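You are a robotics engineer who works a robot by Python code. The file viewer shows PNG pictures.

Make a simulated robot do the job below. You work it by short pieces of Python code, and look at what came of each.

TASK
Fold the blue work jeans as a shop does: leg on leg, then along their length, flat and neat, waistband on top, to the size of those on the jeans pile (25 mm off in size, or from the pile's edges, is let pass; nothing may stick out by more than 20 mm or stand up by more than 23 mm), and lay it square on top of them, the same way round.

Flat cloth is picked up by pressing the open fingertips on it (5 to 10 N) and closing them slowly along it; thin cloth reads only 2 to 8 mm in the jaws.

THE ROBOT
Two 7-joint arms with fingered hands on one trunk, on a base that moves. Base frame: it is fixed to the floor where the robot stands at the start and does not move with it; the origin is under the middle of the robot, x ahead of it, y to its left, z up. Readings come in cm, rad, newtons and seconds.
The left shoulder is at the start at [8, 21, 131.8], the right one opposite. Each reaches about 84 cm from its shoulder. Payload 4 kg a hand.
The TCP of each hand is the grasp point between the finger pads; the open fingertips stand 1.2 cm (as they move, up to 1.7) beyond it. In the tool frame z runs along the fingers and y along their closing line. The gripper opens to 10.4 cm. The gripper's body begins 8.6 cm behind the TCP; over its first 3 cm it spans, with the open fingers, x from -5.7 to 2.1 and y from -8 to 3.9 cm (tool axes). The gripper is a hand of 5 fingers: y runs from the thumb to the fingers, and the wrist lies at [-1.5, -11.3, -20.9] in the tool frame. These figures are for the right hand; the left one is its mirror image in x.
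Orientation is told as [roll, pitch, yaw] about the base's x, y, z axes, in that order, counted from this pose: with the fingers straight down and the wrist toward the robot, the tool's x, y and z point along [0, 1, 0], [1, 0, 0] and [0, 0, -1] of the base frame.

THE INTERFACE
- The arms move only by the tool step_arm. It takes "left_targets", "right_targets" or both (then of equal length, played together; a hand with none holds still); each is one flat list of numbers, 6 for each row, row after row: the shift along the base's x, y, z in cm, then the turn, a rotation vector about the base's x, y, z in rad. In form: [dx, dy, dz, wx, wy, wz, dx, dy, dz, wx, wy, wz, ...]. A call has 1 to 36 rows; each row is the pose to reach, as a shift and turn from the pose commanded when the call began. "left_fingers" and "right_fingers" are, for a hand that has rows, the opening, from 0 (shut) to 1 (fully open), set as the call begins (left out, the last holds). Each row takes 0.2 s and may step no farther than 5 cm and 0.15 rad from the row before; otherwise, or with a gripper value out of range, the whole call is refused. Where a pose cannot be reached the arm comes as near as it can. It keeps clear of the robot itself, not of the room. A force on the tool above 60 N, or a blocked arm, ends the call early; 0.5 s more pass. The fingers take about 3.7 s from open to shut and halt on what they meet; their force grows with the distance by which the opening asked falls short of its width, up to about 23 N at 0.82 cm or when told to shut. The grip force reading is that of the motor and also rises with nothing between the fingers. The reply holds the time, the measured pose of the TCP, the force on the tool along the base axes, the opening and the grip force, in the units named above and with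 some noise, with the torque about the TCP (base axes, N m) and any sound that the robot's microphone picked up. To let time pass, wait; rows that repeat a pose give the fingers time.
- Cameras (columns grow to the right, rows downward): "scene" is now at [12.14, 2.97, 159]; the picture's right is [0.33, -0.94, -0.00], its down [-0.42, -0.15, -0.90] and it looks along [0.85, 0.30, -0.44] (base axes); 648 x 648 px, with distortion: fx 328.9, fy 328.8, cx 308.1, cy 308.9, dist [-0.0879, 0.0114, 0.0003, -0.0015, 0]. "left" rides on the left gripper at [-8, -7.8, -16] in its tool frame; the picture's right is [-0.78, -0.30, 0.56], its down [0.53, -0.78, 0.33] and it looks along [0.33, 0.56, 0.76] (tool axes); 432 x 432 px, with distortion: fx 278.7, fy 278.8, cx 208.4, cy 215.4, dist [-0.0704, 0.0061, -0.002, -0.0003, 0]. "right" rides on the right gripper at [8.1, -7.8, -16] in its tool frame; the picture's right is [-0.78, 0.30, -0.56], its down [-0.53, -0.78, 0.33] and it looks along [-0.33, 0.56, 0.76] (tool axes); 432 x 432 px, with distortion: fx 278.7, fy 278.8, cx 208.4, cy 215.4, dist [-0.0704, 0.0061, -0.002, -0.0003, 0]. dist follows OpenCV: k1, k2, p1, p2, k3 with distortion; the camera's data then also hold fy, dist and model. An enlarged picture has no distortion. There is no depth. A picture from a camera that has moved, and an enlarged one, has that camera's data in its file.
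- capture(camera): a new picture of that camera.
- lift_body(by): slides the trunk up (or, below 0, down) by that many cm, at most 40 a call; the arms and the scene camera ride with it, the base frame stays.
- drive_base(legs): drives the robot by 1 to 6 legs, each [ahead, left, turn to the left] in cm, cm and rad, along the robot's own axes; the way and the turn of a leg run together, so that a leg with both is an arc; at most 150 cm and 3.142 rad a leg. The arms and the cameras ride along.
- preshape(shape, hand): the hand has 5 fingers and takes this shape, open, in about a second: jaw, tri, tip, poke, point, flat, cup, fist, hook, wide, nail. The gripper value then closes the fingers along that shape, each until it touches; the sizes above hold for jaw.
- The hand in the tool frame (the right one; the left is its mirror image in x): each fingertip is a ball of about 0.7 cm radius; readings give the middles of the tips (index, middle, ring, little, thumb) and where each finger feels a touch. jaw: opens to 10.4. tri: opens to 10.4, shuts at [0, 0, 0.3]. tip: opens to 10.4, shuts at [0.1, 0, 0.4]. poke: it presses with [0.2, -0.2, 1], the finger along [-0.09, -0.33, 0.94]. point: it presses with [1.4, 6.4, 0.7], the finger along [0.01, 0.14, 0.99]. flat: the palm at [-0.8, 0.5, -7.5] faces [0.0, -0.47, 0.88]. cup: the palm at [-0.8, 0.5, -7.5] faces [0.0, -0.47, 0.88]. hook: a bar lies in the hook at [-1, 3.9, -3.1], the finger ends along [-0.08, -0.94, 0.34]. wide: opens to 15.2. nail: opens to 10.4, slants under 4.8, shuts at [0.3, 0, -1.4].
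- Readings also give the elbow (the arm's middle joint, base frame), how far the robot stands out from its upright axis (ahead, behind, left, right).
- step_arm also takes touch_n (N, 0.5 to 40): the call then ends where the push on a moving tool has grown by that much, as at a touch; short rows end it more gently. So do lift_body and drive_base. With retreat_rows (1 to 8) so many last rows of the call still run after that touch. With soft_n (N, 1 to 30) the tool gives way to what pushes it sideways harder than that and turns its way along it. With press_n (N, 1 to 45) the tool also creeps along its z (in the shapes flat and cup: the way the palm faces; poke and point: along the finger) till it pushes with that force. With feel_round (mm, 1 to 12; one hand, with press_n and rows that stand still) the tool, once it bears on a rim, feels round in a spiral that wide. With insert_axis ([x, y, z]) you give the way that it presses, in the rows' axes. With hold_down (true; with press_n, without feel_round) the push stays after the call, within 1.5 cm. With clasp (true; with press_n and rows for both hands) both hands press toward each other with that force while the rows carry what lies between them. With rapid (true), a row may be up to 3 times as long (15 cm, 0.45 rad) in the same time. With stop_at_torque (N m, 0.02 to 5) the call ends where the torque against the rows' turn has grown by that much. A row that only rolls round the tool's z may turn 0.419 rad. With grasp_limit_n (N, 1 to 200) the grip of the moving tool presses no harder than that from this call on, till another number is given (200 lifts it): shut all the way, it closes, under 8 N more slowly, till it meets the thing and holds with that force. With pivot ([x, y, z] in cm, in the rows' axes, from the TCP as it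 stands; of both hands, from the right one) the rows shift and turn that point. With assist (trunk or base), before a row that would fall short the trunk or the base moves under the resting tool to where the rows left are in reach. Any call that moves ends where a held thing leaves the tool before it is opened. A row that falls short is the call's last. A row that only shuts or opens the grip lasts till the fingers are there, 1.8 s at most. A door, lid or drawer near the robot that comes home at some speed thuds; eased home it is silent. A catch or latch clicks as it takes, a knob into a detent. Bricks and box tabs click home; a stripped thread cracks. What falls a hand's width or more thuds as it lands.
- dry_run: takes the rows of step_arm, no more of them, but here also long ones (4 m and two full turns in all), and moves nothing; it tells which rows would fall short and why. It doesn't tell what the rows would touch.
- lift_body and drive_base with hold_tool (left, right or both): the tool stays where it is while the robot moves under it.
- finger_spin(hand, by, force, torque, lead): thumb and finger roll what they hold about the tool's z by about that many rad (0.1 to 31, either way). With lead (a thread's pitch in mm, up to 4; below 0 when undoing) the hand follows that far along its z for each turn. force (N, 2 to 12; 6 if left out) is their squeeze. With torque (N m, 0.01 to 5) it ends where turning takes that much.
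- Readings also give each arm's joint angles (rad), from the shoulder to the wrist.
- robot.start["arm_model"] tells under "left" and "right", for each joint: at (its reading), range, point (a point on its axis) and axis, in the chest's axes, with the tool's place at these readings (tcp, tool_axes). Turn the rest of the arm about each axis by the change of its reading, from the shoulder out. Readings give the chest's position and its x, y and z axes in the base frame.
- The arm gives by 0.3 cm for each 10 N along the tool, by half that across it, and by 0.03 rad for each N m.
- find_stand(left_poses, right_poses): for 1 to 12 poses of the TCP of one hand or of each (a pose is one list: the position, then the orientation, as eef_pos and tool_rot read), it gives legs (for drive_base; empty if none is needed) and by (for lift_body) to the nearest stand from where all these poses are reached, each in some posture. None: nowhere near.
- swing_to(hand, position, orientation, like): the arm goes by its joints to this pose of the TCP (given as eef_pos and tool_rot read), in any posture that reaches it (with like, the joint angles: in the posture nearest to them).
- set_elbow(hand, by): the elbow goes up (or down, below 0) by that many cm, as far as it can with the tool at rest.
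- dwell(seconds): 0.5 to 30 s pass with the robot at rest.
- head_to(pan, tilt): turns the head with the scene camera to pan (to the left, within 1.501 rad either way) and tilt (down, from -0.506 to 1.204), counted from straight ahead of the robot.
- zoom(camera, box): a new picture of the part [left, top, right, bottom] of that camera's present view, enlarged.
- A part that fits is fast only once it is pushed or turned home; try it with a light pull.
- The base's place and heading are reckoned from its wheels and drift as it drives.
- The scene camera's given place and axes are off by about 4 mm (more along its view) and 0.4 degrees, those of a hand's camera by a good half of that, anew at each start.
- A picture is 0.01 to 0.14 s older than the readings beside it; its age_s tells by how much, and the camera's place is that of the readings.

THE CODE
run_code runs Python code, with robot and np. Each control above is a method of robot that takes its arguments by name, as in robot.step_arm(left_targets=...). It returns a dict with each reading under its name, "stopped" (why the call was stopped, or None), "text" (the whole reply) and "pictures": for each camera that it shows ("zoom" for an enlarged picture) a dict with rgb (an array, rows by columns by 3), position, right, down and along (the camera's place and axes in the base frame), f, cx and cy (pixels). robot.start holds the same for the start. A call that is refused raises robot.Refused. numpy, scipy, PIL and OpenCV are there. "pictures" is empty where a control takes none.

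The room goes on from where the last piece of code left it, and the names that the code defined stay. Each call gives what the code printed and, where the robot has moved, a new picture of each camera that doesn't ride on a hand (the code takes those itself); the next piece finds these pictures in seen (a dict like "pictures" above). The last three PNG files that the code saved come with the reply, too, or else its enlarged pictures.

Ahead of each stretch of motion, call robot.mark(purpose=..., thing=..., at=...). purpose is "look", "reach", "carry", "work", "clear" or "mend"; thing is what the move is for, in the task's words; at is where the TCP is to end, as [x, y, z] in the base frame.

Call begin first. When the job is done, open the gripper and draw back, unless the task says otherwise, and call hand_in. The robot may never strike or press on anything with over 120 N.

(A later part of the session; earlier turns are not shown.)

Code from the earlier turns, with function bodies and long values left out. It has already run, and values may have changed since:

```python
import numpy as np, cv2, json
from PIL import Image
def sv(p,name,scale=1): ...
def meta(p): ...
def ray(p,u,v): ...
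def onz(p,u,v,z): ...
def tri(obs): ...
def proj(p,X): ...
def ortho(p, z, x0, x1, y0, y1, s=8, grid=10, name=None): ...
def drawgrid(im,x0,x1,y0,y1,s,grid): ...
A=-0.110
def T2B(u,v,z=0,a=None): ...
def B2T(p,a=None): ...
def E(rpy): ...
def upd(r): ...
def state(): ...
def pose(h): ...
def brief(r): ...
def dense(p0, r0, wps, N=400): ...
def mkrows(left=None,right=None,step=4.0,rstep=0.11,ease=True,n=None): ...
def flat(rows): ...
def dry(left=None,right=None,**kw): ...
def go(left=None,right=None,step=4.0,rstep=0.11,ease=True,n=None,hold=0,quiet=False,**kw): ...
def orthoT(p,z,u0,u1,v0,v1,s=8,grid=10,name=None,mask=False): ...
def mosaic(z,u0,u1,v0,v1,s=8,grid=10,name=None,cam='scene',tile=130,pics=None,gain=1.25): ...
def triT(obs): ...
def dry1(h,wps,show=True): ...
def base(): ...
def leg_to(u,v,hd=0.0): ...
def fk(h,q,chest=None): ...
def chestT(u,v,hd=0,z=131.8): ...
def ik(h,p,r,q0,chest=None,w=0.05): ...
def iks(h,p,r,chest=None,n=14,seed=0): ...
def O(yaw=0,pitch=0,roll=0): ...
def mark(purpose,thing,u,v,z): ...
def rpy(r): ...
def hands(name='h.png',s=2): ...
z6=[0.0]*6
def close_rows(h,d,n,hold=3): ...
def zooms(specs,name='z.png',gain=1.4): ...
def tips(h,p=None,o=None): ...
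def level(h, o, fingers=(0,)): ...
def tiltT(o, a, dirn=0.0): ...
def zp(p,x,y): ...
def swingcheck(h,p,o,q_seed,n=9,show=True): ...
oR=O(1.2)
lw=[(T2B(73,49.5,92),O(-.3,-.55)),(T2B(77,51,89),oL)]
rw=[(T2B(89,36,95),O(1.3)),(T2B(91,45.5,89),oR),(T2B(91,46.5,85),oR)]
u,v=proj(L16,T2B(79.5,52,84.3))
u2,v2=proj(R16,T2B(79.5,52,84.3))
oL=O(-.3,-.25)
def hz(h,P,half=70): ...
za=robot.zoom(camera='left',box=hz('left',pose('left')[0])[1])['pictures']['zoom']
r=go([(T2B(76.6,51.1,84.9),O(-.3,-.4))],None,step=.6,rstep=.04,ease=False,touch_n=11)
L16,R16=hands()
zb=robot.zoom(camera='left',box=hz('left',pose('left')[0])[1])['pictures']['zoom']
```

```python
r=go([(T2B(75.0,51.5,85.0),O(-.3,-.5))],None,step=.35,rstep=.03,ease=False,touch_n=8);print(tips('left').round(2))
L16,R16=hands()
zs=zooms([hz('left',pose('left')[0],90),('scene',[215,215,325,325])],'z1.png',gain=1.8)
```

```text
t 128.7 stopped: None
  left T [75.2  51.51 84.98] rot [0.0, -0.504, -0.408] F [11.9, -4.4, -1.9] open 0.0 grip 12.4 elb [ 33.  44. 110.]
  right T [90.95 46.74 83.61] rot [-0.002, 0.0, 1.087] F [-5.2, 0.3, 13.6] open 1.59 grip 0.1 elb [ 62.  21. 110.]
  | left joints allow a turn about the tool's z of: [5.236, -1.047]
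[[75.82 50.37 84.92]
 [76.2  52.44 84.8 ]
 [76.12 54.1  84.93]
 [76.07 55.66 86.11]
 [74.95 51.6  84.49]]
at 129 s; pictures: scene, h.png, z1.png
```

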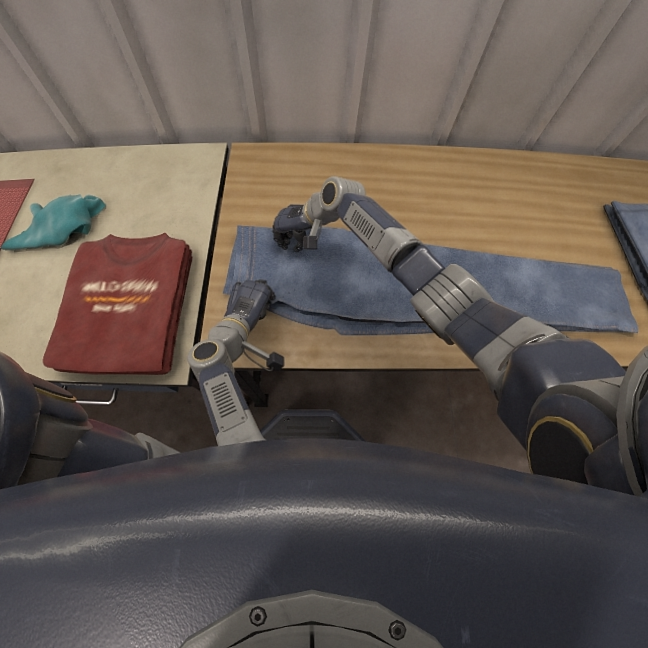

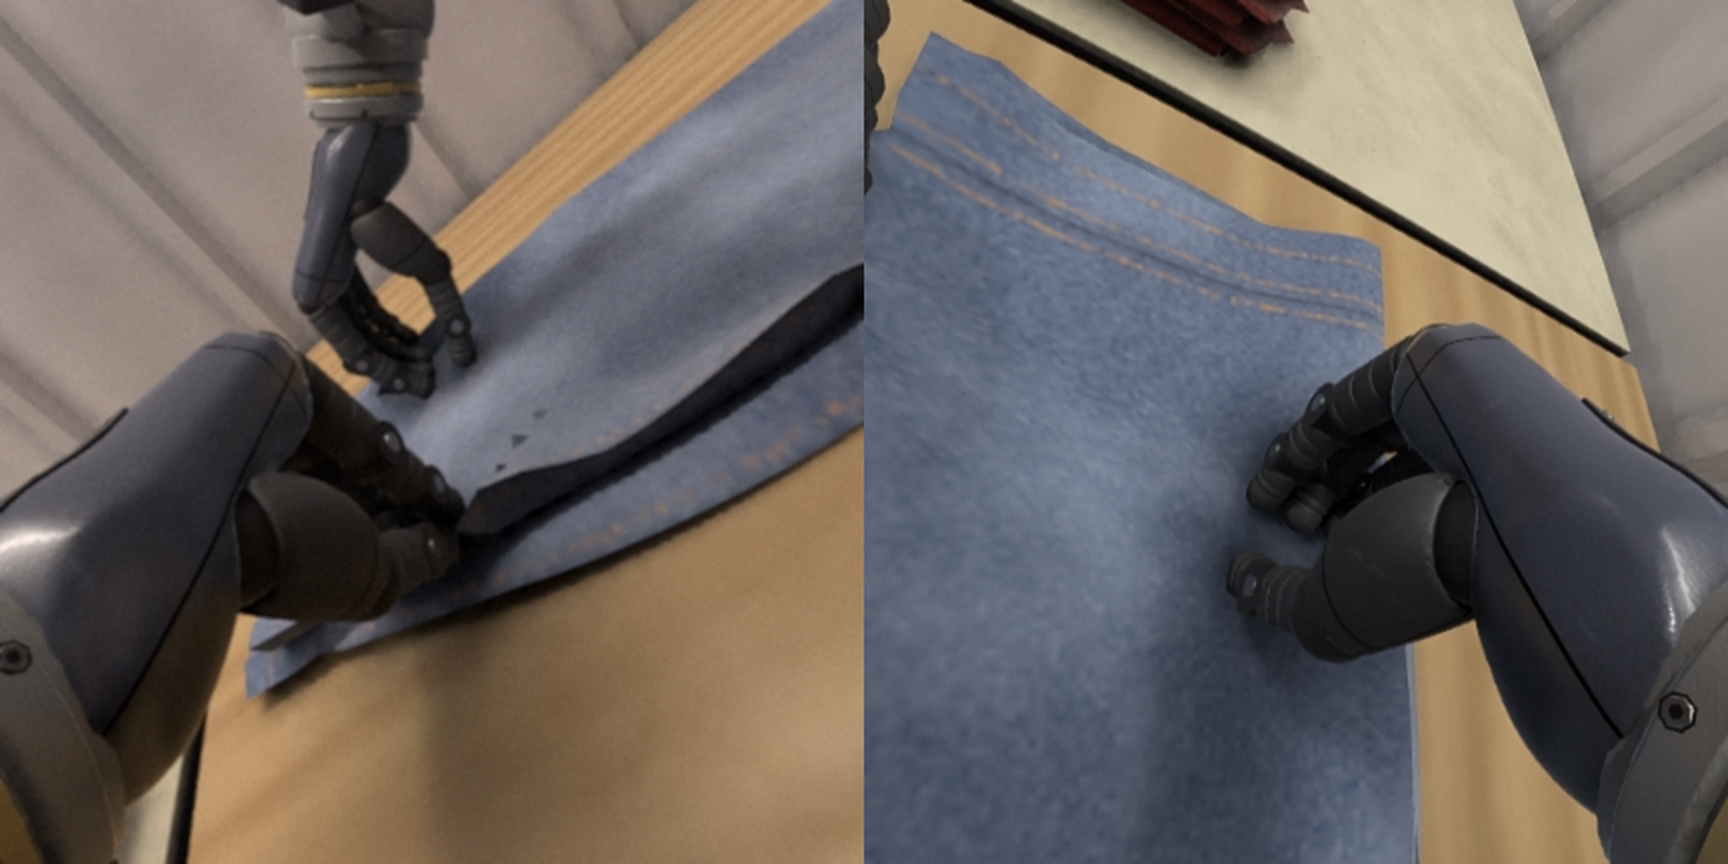

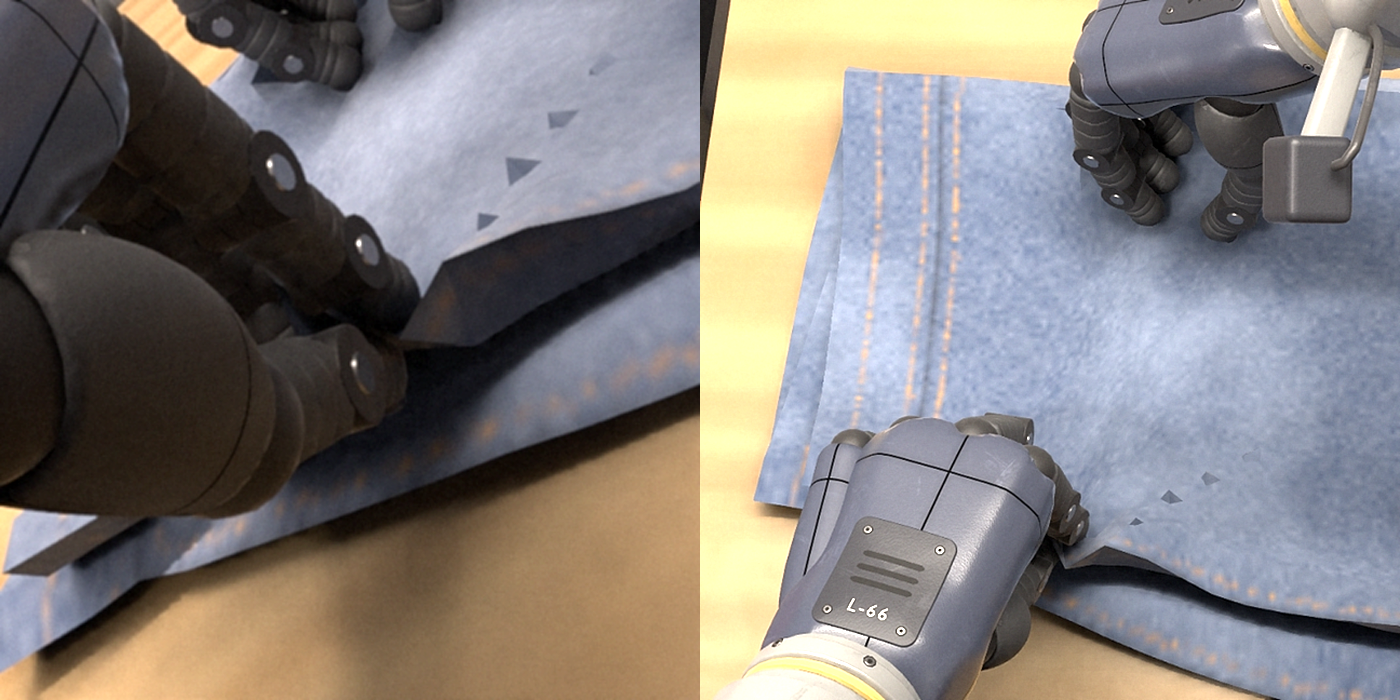

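```python
mark("clear","seam of the upper leg",68,50,93)
r=go([(T2B(75.9,51.3,84.7),O(-.3,-.5))],None,n=2,quiet=True);print(r['left_ft_force'])
r=go([(T2B(75.6,51.3,85.2),O(-.3,-.5))],None,n=6,left_fingers=.28,quiet=True);print(r['left_opening'])
r=go([(T2B(72.5,52,87.5),O(-.3,-.5)),(T2B(68,57,96),O(-.3,-.4))],None,step=3)
M17=mosaic(83,60,105,15,70,s=20,name='m.png',grid=5,tile=110)
L17,R17=hands()
zs=zooms([hz('left',T2B(78,50,84),80),hz('right',T2B(79,51,84),90)],'z1.png',gain=1.8)
```

```text
[3.1, -1.5, 0.2]
2.92
t 133.8 stopped: None
  left T [68.06 57.05 96.06] rot [0.0, -0.401, -0.407] F [1.9, -1.2, -1.1] open 2.92 grip 0.0 elb [ 33.  40. 115.]
  right T [91.22 46.78 83.55] rot [-0.01, -0.005, 1.084] F [0.0, 0.8, 12.7] open 1.13 grip 0.3 elb [ 62.  21. 110.]
  | left joints allow a turn about the tool's z of: [0.0, -0.349]
at 134 s; pictures: scene, m.png, h.png, z1.png
```

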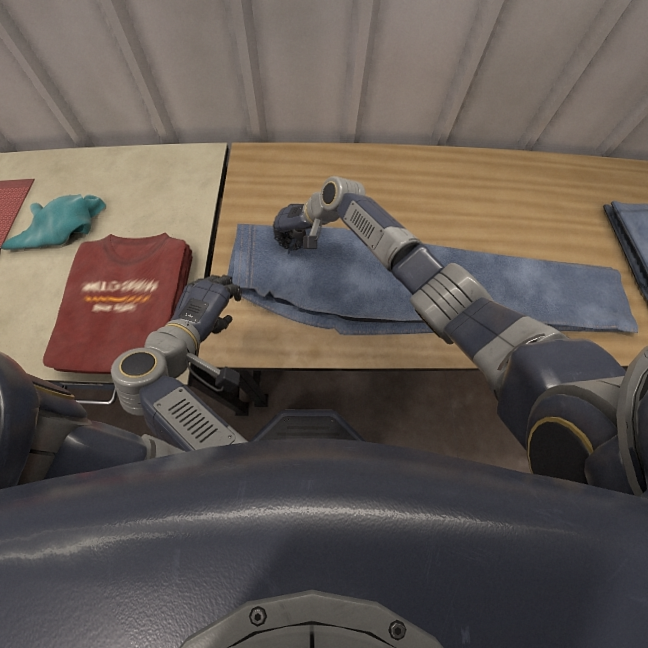

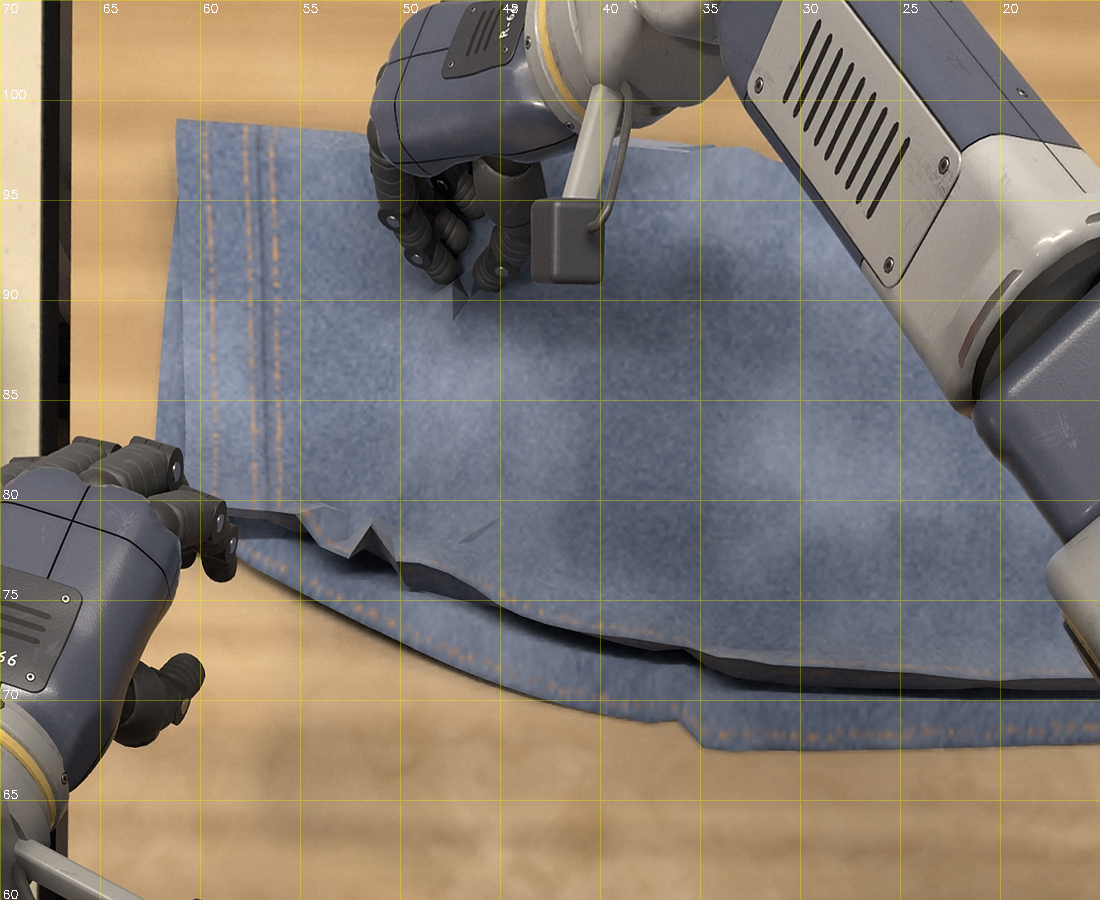

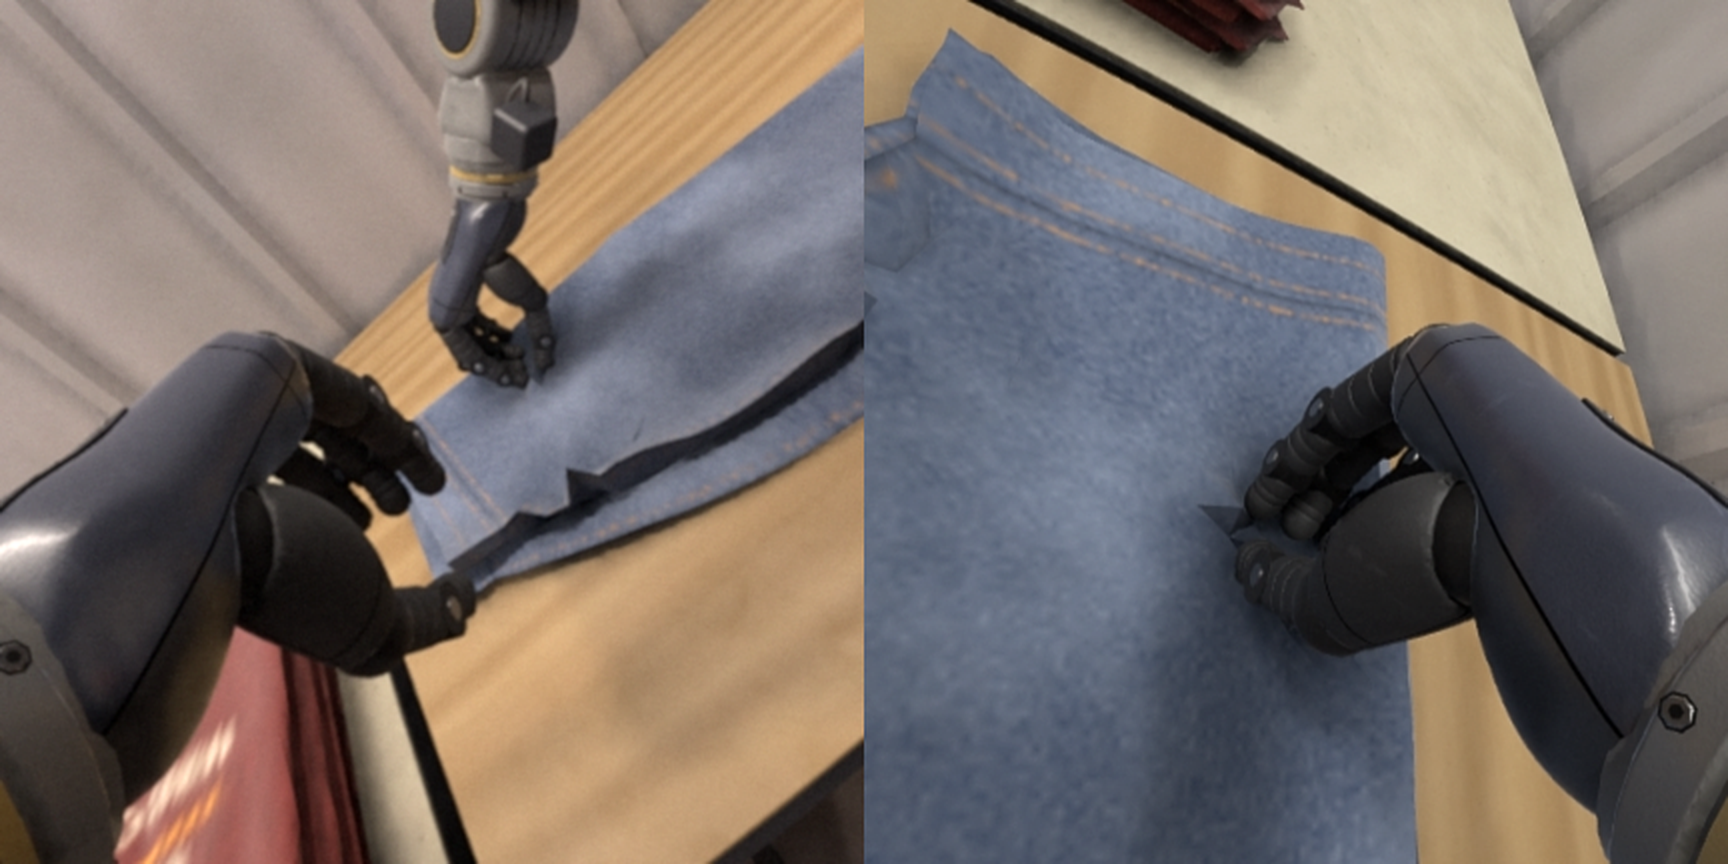

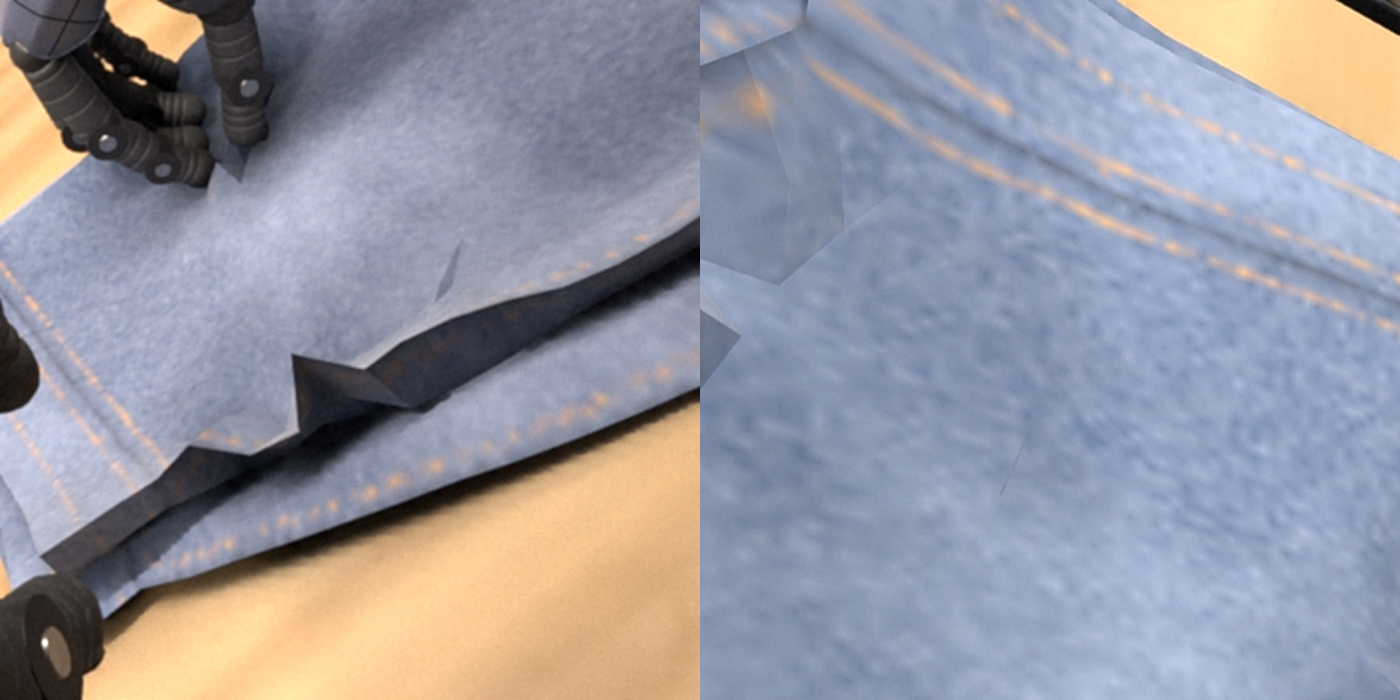

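```python
mark("mend","outer seam of the upper leg",70,14,92)
rw=[(T2B(91,46.3,88),oR),(T2B(84,39,95),O(.7,-.1)),(T2B(72,30,93),O(-.03,-.25))]
d=dry(None,rw)
r=go(None,rw,right_fingers=.28)
r=upd(robot.drive_base(legs=[leg_to(31,26)]));brief(r);print(base(),r['left_joint angles'])
M18=mosaic(83,55,115,-50,70,s=11,name='m.png',grid=5)
L18,R18=hands()
```

```text
15 rows: every row is in reach
right fingertips at the last pose, as now bent (base frame): [[75.9, 22.1, 92.3], [75.6, 20.5, 92.3], [74.9, 18.8, 92.6], [74.6, 17.5, 93.8], [73.6, 21.9, 91.9]]
t 138.2 stopped: None
  left T [68.04 56.99 95.99] rot [0.0, -0.401, -0.408] F [1.3, -0.2, 0.1] open 2.92 grip 0.1 elb [ 33.  40. 115.]
  right T [71.82 29.8  92.4 ] rot [0.005, -0.241, -0.134] F [0.2, -0.3, 1.1] open 2.59 grip 0.1 elb [ 26.  25. 106.]
  | right joints allow a turn about the tool's z of: [0.175, -2.094]
t 140.8 stopped: None
  left T [66.01 40.72 96.01] rot [0.002, -0.402, -0.41] F [-0.3, -1.0, -0.7] open 2.92 grip 0.0 elb [ 32.  23. 115.]
  right T [69.7  13.54 92.39] rot [0.005, -0.241, -0.138] F [-0.3, -0.5, 2.4] open 2.59 grip 0.0 elb [ 24.   9. 106.]
(np.float64(30.783427650665374), np.float64(26.16750622578029), -0.0050000000000000044) [1.319, -0.922, -0.445, 2.222, 0.728, -1.201, -1.602]
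at 141 s; pictures: scene, m.png, h.png
```

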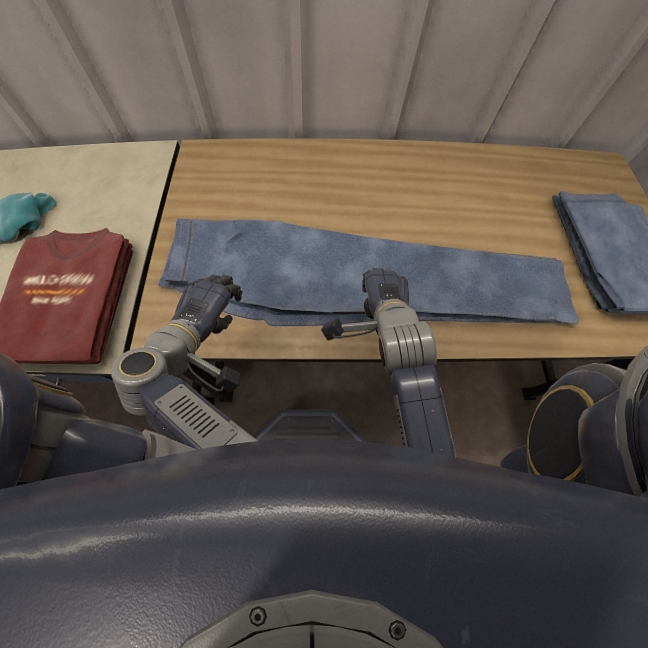

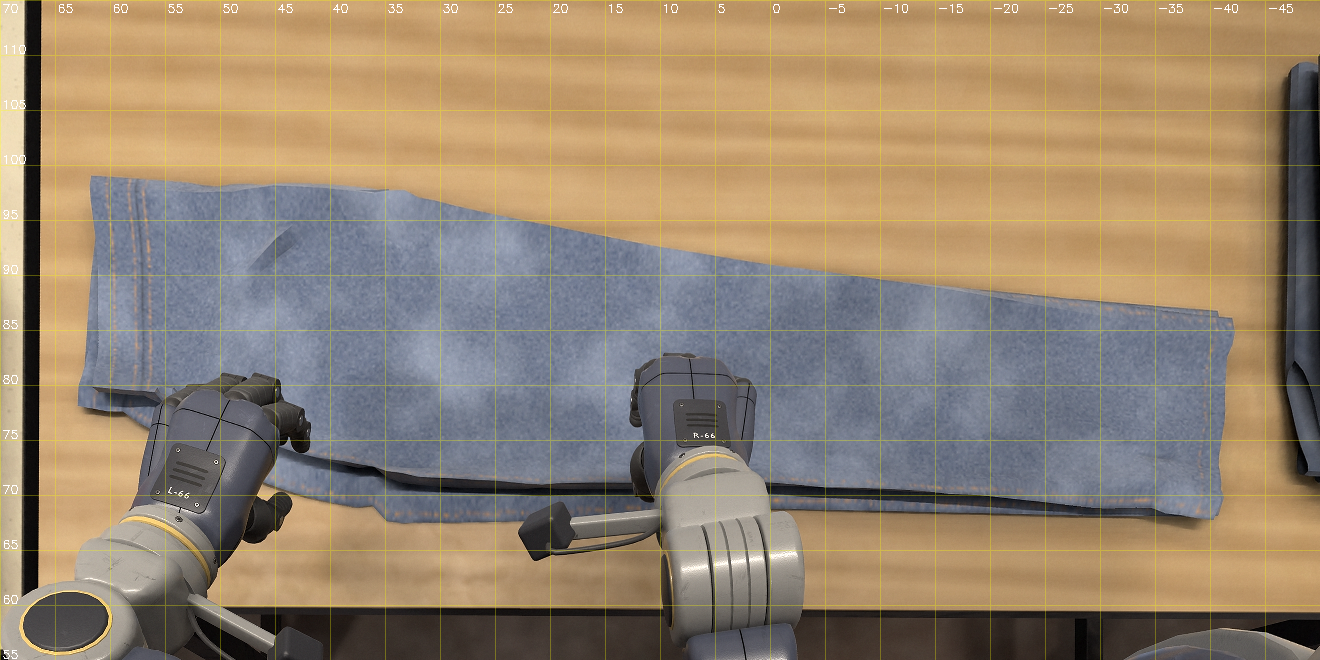

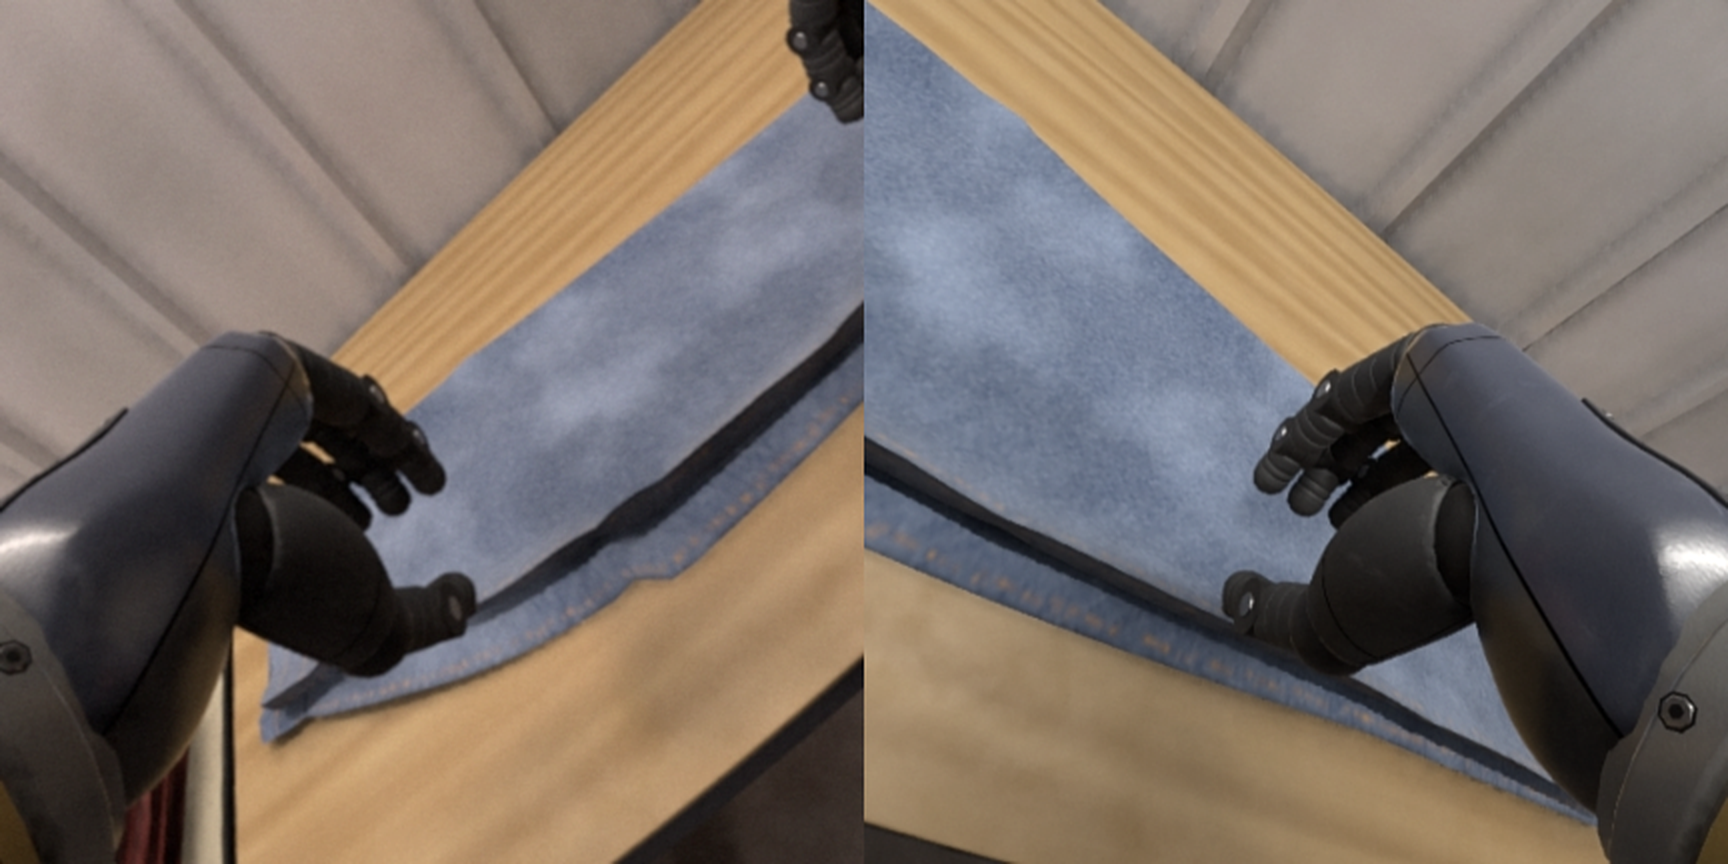

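```python
def edge_u(p,z,v,u0=66,u1=78):
    us=np.arange(u0,u1,.05);vs=v+np.linspace(-.8,.8,9);U,V=np.meshgrid(us,vs)
    a,b=proj(p,np.stack([U*np.cos(A)-V*np.sin(A),U*np.sin(A)+V*np.cos(A),np.full_like(U,z)],-1))
    g=cv2.remap(np.asarray(p['rgb']).astype(np.float32)[...,2],a.astype(np.float32),b.astype(np.float32),cv2.INTER_LINEAR).mean(0)
    d=np.convolve(np.gradient(g),np.ones(5)/5,'same');return round(us[np.argmax(d[4:-4])+4],2)
def szoom(P,half=45):
    p=robot.capture(camera='scene')['pictures']['scene'];u,v=proj(p,P);return robot.zoom(camera='scene',box=[int(u-half),int(v-half),int(u+half),int(v+half)])['pictures']['zoom']
zsc=szoom(T2B(71,30,84),70)
for z in (83.5,84,84.5,85,85.5):
    print(z,'v38',edge_u(zsc,z,38,70),edge_u(L18,z,38,70),'v30',edge_u(zsc,z,30,68.5),edge_u(L18,z,30,68.5),'v18',edge_u(zsc,z,18,68.5),edge_u(R18,z,18,68.5))
oL=O(-.25,-.3);oR=O(-.03,-.3)
lw=[(T2B(71.5,42,89),oL),(T2B(73.2,42,84.3),oL),(T2B(70.2,42.5,84.3),oL)];rw=[(T2B(70,14,88),oR),(T2B(70.6,14,84.3),oR),(T2B(68,14,84.3),oR)]
dry(lw,rw)
q=swingcheck('left',T2B(72,42,95),oL,[0.0,0.0,-0.3,2.0,0.2,-0.8,-0.2])
```

```text
83.5 v38 72.65 73.05 v30 71.4 71.8 v18 70.95 70.75
84 v38 72.5 72.6 v30 71.15 71.4 v18 70.7 70.5
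84.5 v38 72.3 72.15 v30 70.95 70.95 v18 70.5 70.2
85 v38 72.05 71.7 v30 70.7 70.5 v18 70.3 69.95
85.5 v38 71.85 71.25 v30 70.5 70.05 v18 70.05 69.65
7 rows: every row is in reach
left fingertips at the last pose, as now bent (base frame): [[76.3, 33.3, 84.5], [76.9, 34.8, 84.6], [77.4, 36.4, 85.0], [77.8, 37.8, 86.2], [72.5, 35.3, 83.3]]
right fingertips at the last pose, as now bent (base frame): [[71.4, 6.7, 84.6], [71.1, 5.1, 84.6], [70.8, 3.4, 85.0], [70.5, 1.9, 86.2], [67.2, 6.7, 83.4]]
[ 0.09 -0.36 -0.03  2.1   0.32 -0.85 -0.41] 0.0
[65.8 40.8 96.1] [ 0.   -0.4  -0.41] elb [ 32.  23. 115.] wr [ 48.  48. 111.] minz 95.2
[64.1 40.9 94.1] [-0.03 -0.31 -0.42] elb [ 29.  25. 114.] wr [ 48.  48. 110.] minz 93.1
[63.1 41.6 92.6] [-0.04 -0.24 -0.42] elb [ 27.  28. 112.] wr [ 49.  49. 110.] minz 91.6
[62.9 42.6 91.6] [-0.03 -0.19 -0.42] elb [ 25.  31. 110.] wr [ 49.  49. 110.] minz 90.6
[63.5 43.5 91.2] [-0.01 -0.17 -0.41] elb [ 24.  35. 109.] wr [ 50.  49. 110.] minz 90.2
[64.9 44.1 91.3] [ 0.01 -0.16 -0.4 ] elb [ 24.  38. 108.] wr [ 51.  50. 110.] minz 90.3
[66.9 44.2 92. ] [ 0.02 -0.19 -0.39] elb [ 24.  41. 106.] wr [ 53.  49. 110.] minz 91.0
[69.4 43.5 93.3] [ 0.02 -0.24 -0.37] elb [ 25.  44. 105.] wr [ 54.  49. 111.] minz 92.3
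[72. 42. 95.] [ 0.   -0.3  -0.36] elb [ 27.  46. 104.] wr [ 56.  48. 112.] minz 94.0
at 141 s; pictures: scene, 525_zoom.png
```

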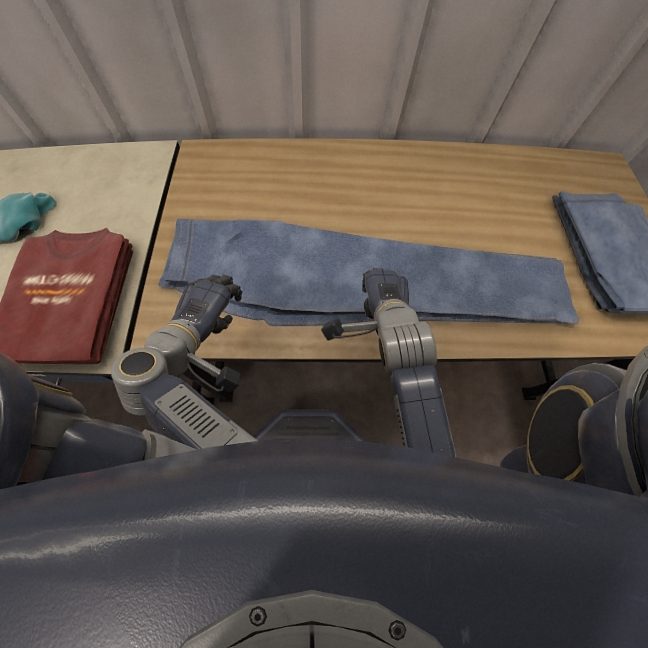

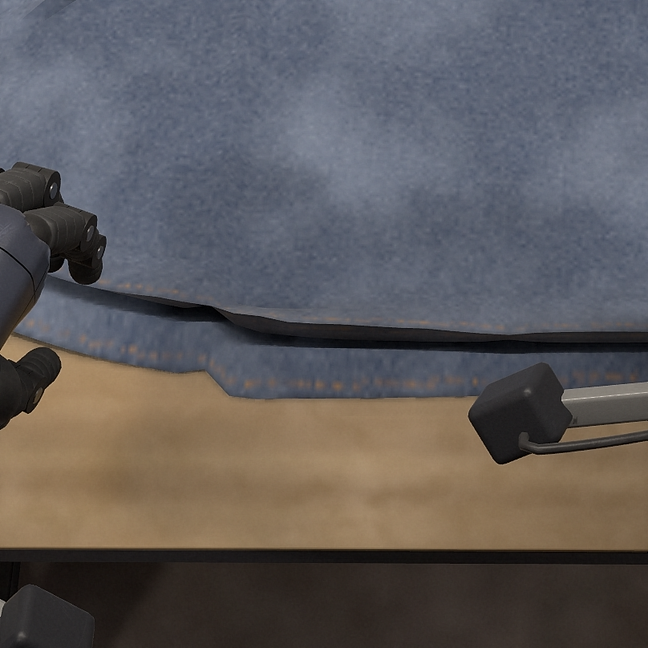

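```python
mark("mend","outer seam of the upper leg",74.0,42,84.1)
oL=O(-.25,-.28);oR=O(-.03,-.28)
lw=[(T2B(72.3,42,89),oL),(T2B(73.6,42,85.6),oL),(T2B(74.0,42,84.1),oL)];rw=[(T2B(70.2,14,88.5),oR),(T2B(70.7,14,85.6),oR),(T2B(71.1,14,84.1),oR)]
r=go(lw,rw,step=2,left_fingers=.25,right_fingers=.25);print(tips('left').round(2)[[0,1,4]],tips('right').round(2)[[0,1,4]])
zooms([hz('left',pose('left')[0]),hz('right',pose('right')[0])],'z1.png',gain=1.9)
r=upd(robot.step_arm(left_targets=z6*7,right_targets=z6*7,left_fingers=0,right_fingers=0,grasp_limit_n=8));brief(r);print(tips('left').round(2)[[0,1,4]],tips('right').round(2)[[0,1,4]])
zooms([hz('left',pose('left')[0]),hz('right',pose('right')[0])],'z2.png',gain=1.9);
```

```text
t 143.3 stopped: None
  left T [74.06 42.08 84.08] rot [0.004, -0.279, -0.363] F [1.7, 1.6, 0.5] open 2.59 grip 0.0 elb [ 38.  27. 109.]
  right T [71.15 14.02 84.11] rot [0.0, -0.279, -0.136] F [-0.4, 0.1, 2.8] open 2.51 grip 0.0 elb [ 25.  10. 106.]
  | left joints allow a turn about the tool's z of: [4.887, -1.047]
  | right joints allow a turn about the tool's z of: [0.0, -3.316]
[[75.88 41.   84.23]
 [76.34 42.66 84.29]
 [72.17 42.63 83.25]] [[73.2  14.56 84.27]
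 [73.12 12.92 84.23]
 [69.16 13.96 83.29]]
t 146.4 stopped: None
  left T [74.05 42.06 84.09] rot [0.002, -0.279, -0.363] F [2.1, 1.3, 0.5] open 0.0 grip 8.6 elb [ 38.  27. 109.]
  right T [71.12 14.01 84.12] rot [0.0, -0.279, -0.134] F [0.0, -0.5, 3.0] open 0.0 grip 7.4 elb [ 25.  10. 106.]
  | left joints allow a turn about the tool's z of: [4.887, -1.047]
  | right joints allow a turn about the tool's z of: [0.0, -3.316]
[[74.4  41.43 83.85]
 [74.82 43.14 83.69]
 [73.47 42.2  83.46]] [[71.7  14.76 83.75]
 [71.73 12.86 83.71]
 [70.45 14.06 83.49]]
at 146 s; pictures: scene, z1.png, z2.png
```

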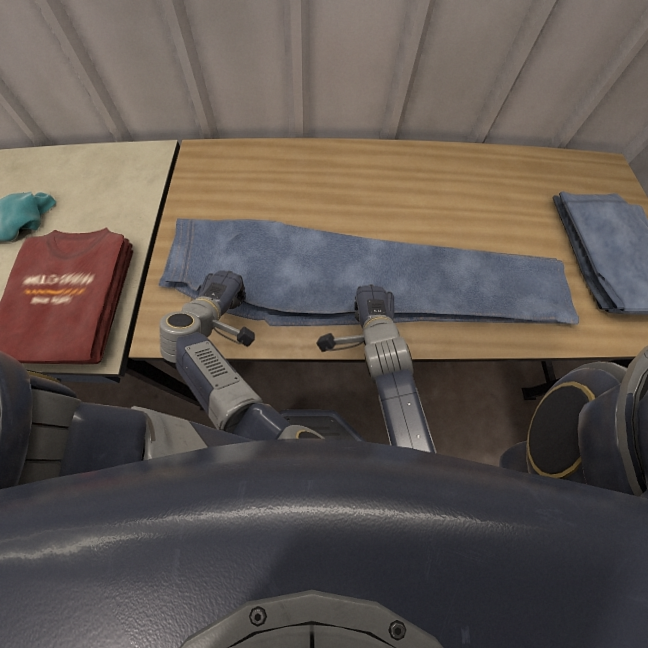

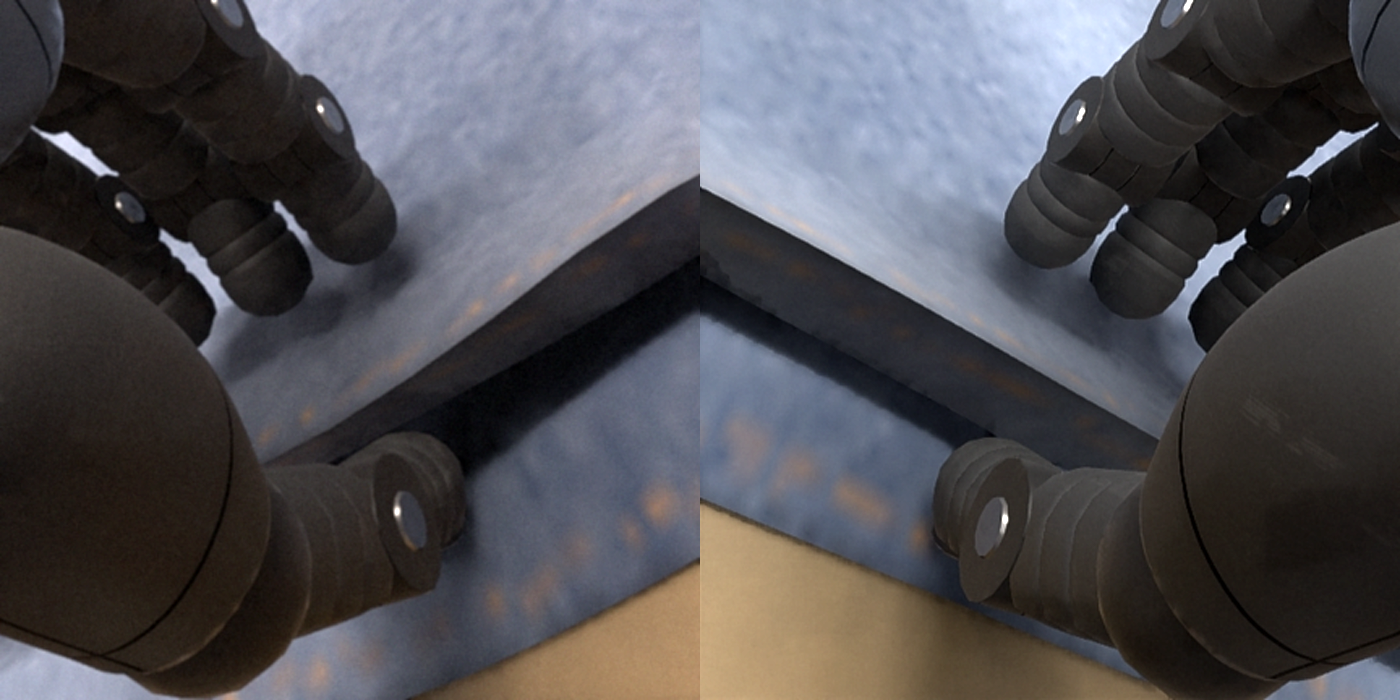

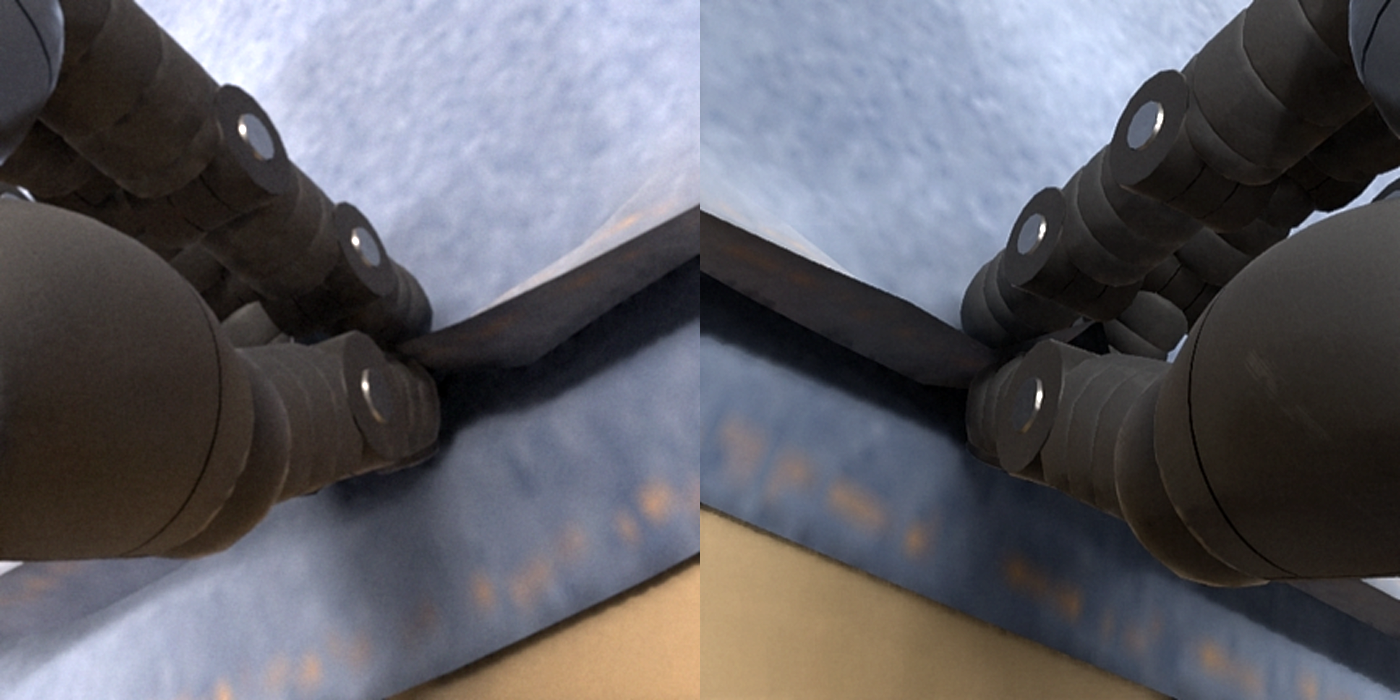

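```python
mark("mend","draw the upper leg's seam onto the lower one",70.9,42.5,84.5)
r=go([(T2B(70.9,42.5,84.5),O(-.25,-.45))],[(T2B(68.7,14,84.5),O(-.03,-.45))],step=.7,rstep=.04)
M19=mosaic(83,55,115,-50,70,s=11,name='m.png',grid=5)
L19,R19=hands()
```

```text
t 149.3 stopped: None
  left T [70.9  42.51 84.5 ] rot [-0.004, -0.447, -0.363] F [2.9, -0.4, -0.7] open 0.0 grip 8.2 elb [ 35.  27. 110.]
  right T [68.72 14.02 84.43] rot [-0.002, -0.454, -0.147] F [2.7, -1.8, 2.3] open 0.0 grip 8.3 elb [ 21.   7. 108.]
  | left joints allow a turn about the tool's z of: [5.061, -2.967]
  | right joints allow a turn about the tool's z of: [0.698, -1.222]
at 149 s; pictures: scene, m.png, h.png
```

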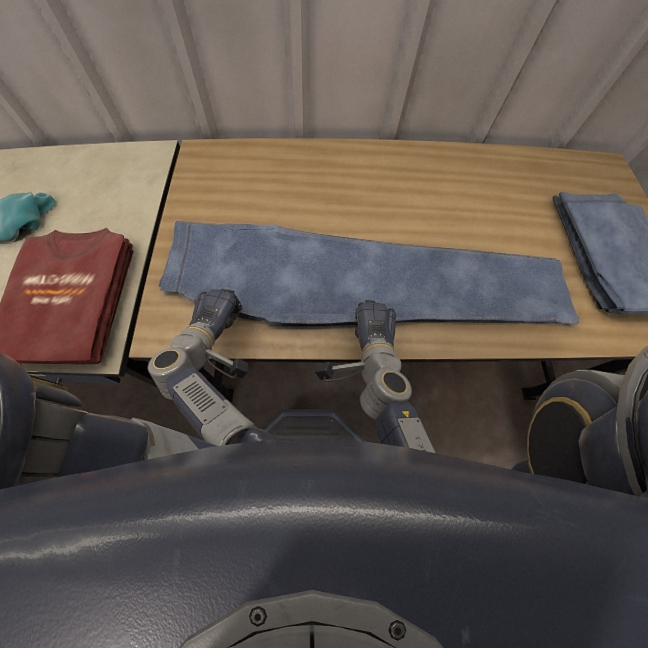

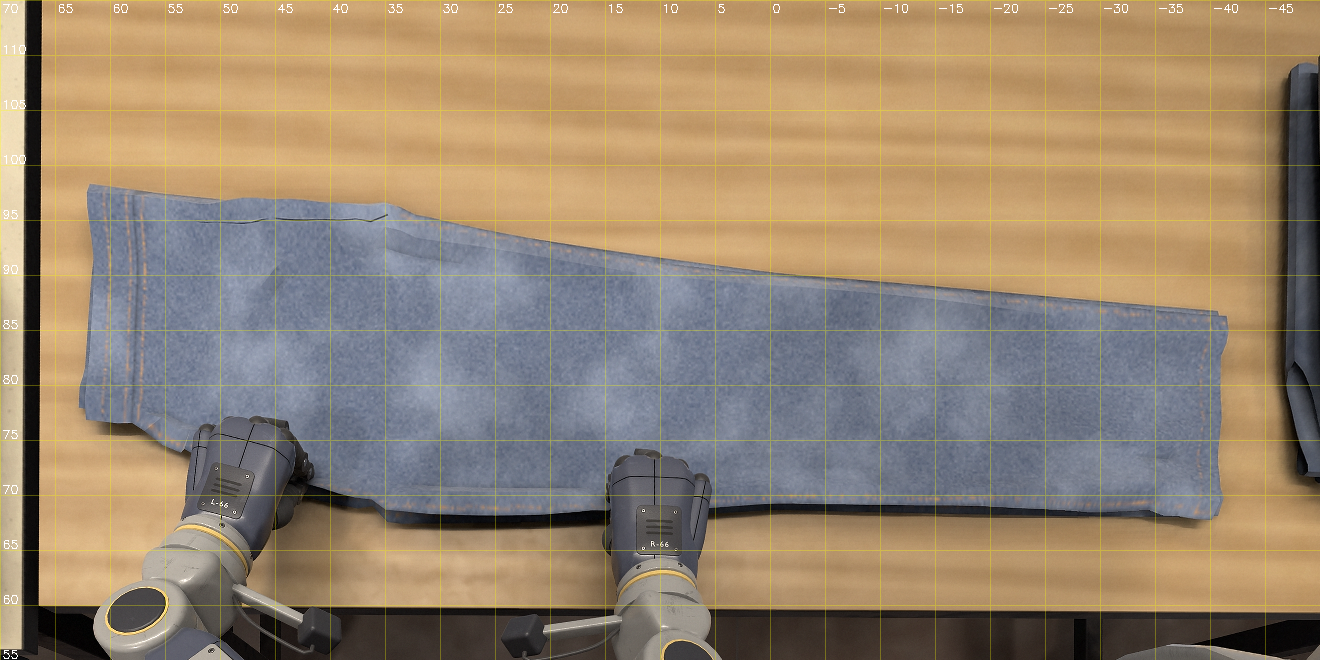

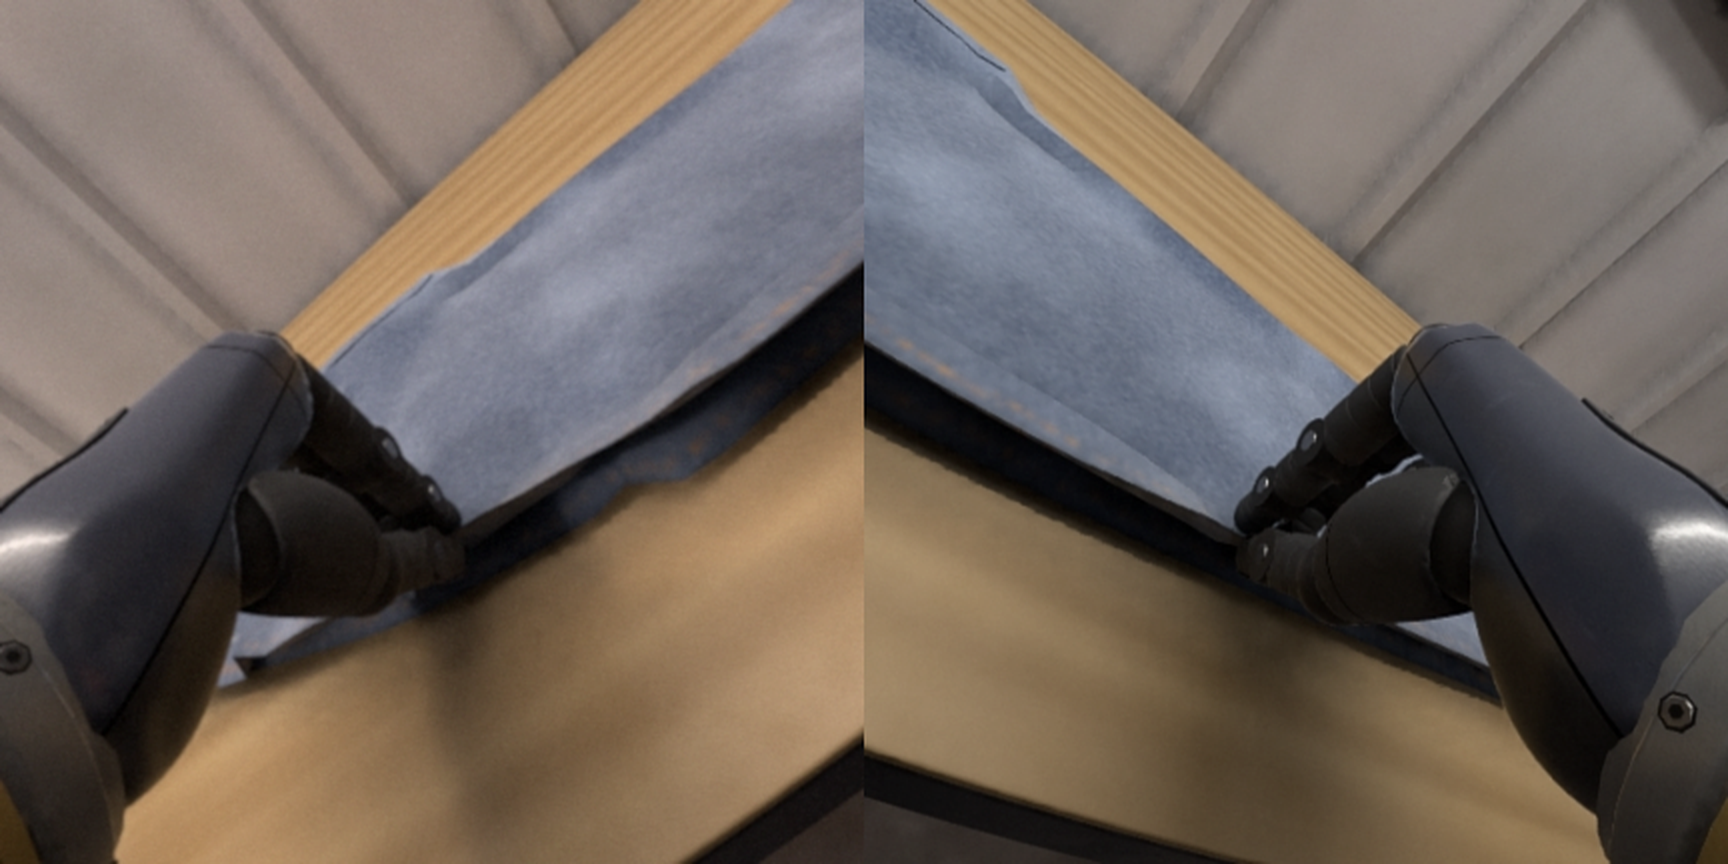

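```python
mark("clear","outer seam of the upper leg",68,45,98)
r=go([(T2B(70.7,42.5,84.9),O(-.25,-.45))],[(T2B(68.5,14,84.85),O(-.03,-.45))],n=5,left_fingers=.22,right_fingers=.22,quiet=True)
lw=[(T2B(67.6,43.2,86.8),O(-.25,-.45)),(T2B(66,50,94),O(-.5,-.3)),(T2B(66,60,100),O(-.9,-.1))]
rw=[(T2B(65.5,14,86.8),O(-.03,-.45)),(T2B(64,2,94),O(.5,-.3)),(T2B(64,-18,99),O(1.2,-.05))]
d=dry(lw,rw)
if 'every row is in reach' in d['text']: r=go(lw,rw,right_fingers=.53,left_fingers=.53);print(r['left_joint angles'],r['right_joint angles'])
M20=mosaic(83,55,115,-85,70,s=9,name='m.png',grid=5)
L20,R20=hands()
```

```text
15 rows: right hand would fall short: row 7 (row 7: joint 2 at its end (1 is at the shoulder); short by 1.4 cm and 0.052 rad; another posture of the arm reaches the last pose; with assist the robot looks for a place from which the rows are in reach)
left fingertips at the last pose, as now bent (base frame): [[72.7, 50.5, 99.8], [74.1, 51.4, 99.8], [75.5, 52.2, 100.2], [76.9, 53.0, 101.4], [71.2, 54.0, 99.5]]
right fingertips at the last pose, as now bent (base frame): [[62.0, -23.0, 98.7], [63.5, -23.8, 98.7], [65.0, -24.6, 99.1], [66.4, -25.2, 100.3], [60.7, -26.8, 98.6]]
at 151 s; pictures: scene, m.png, h.png
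```

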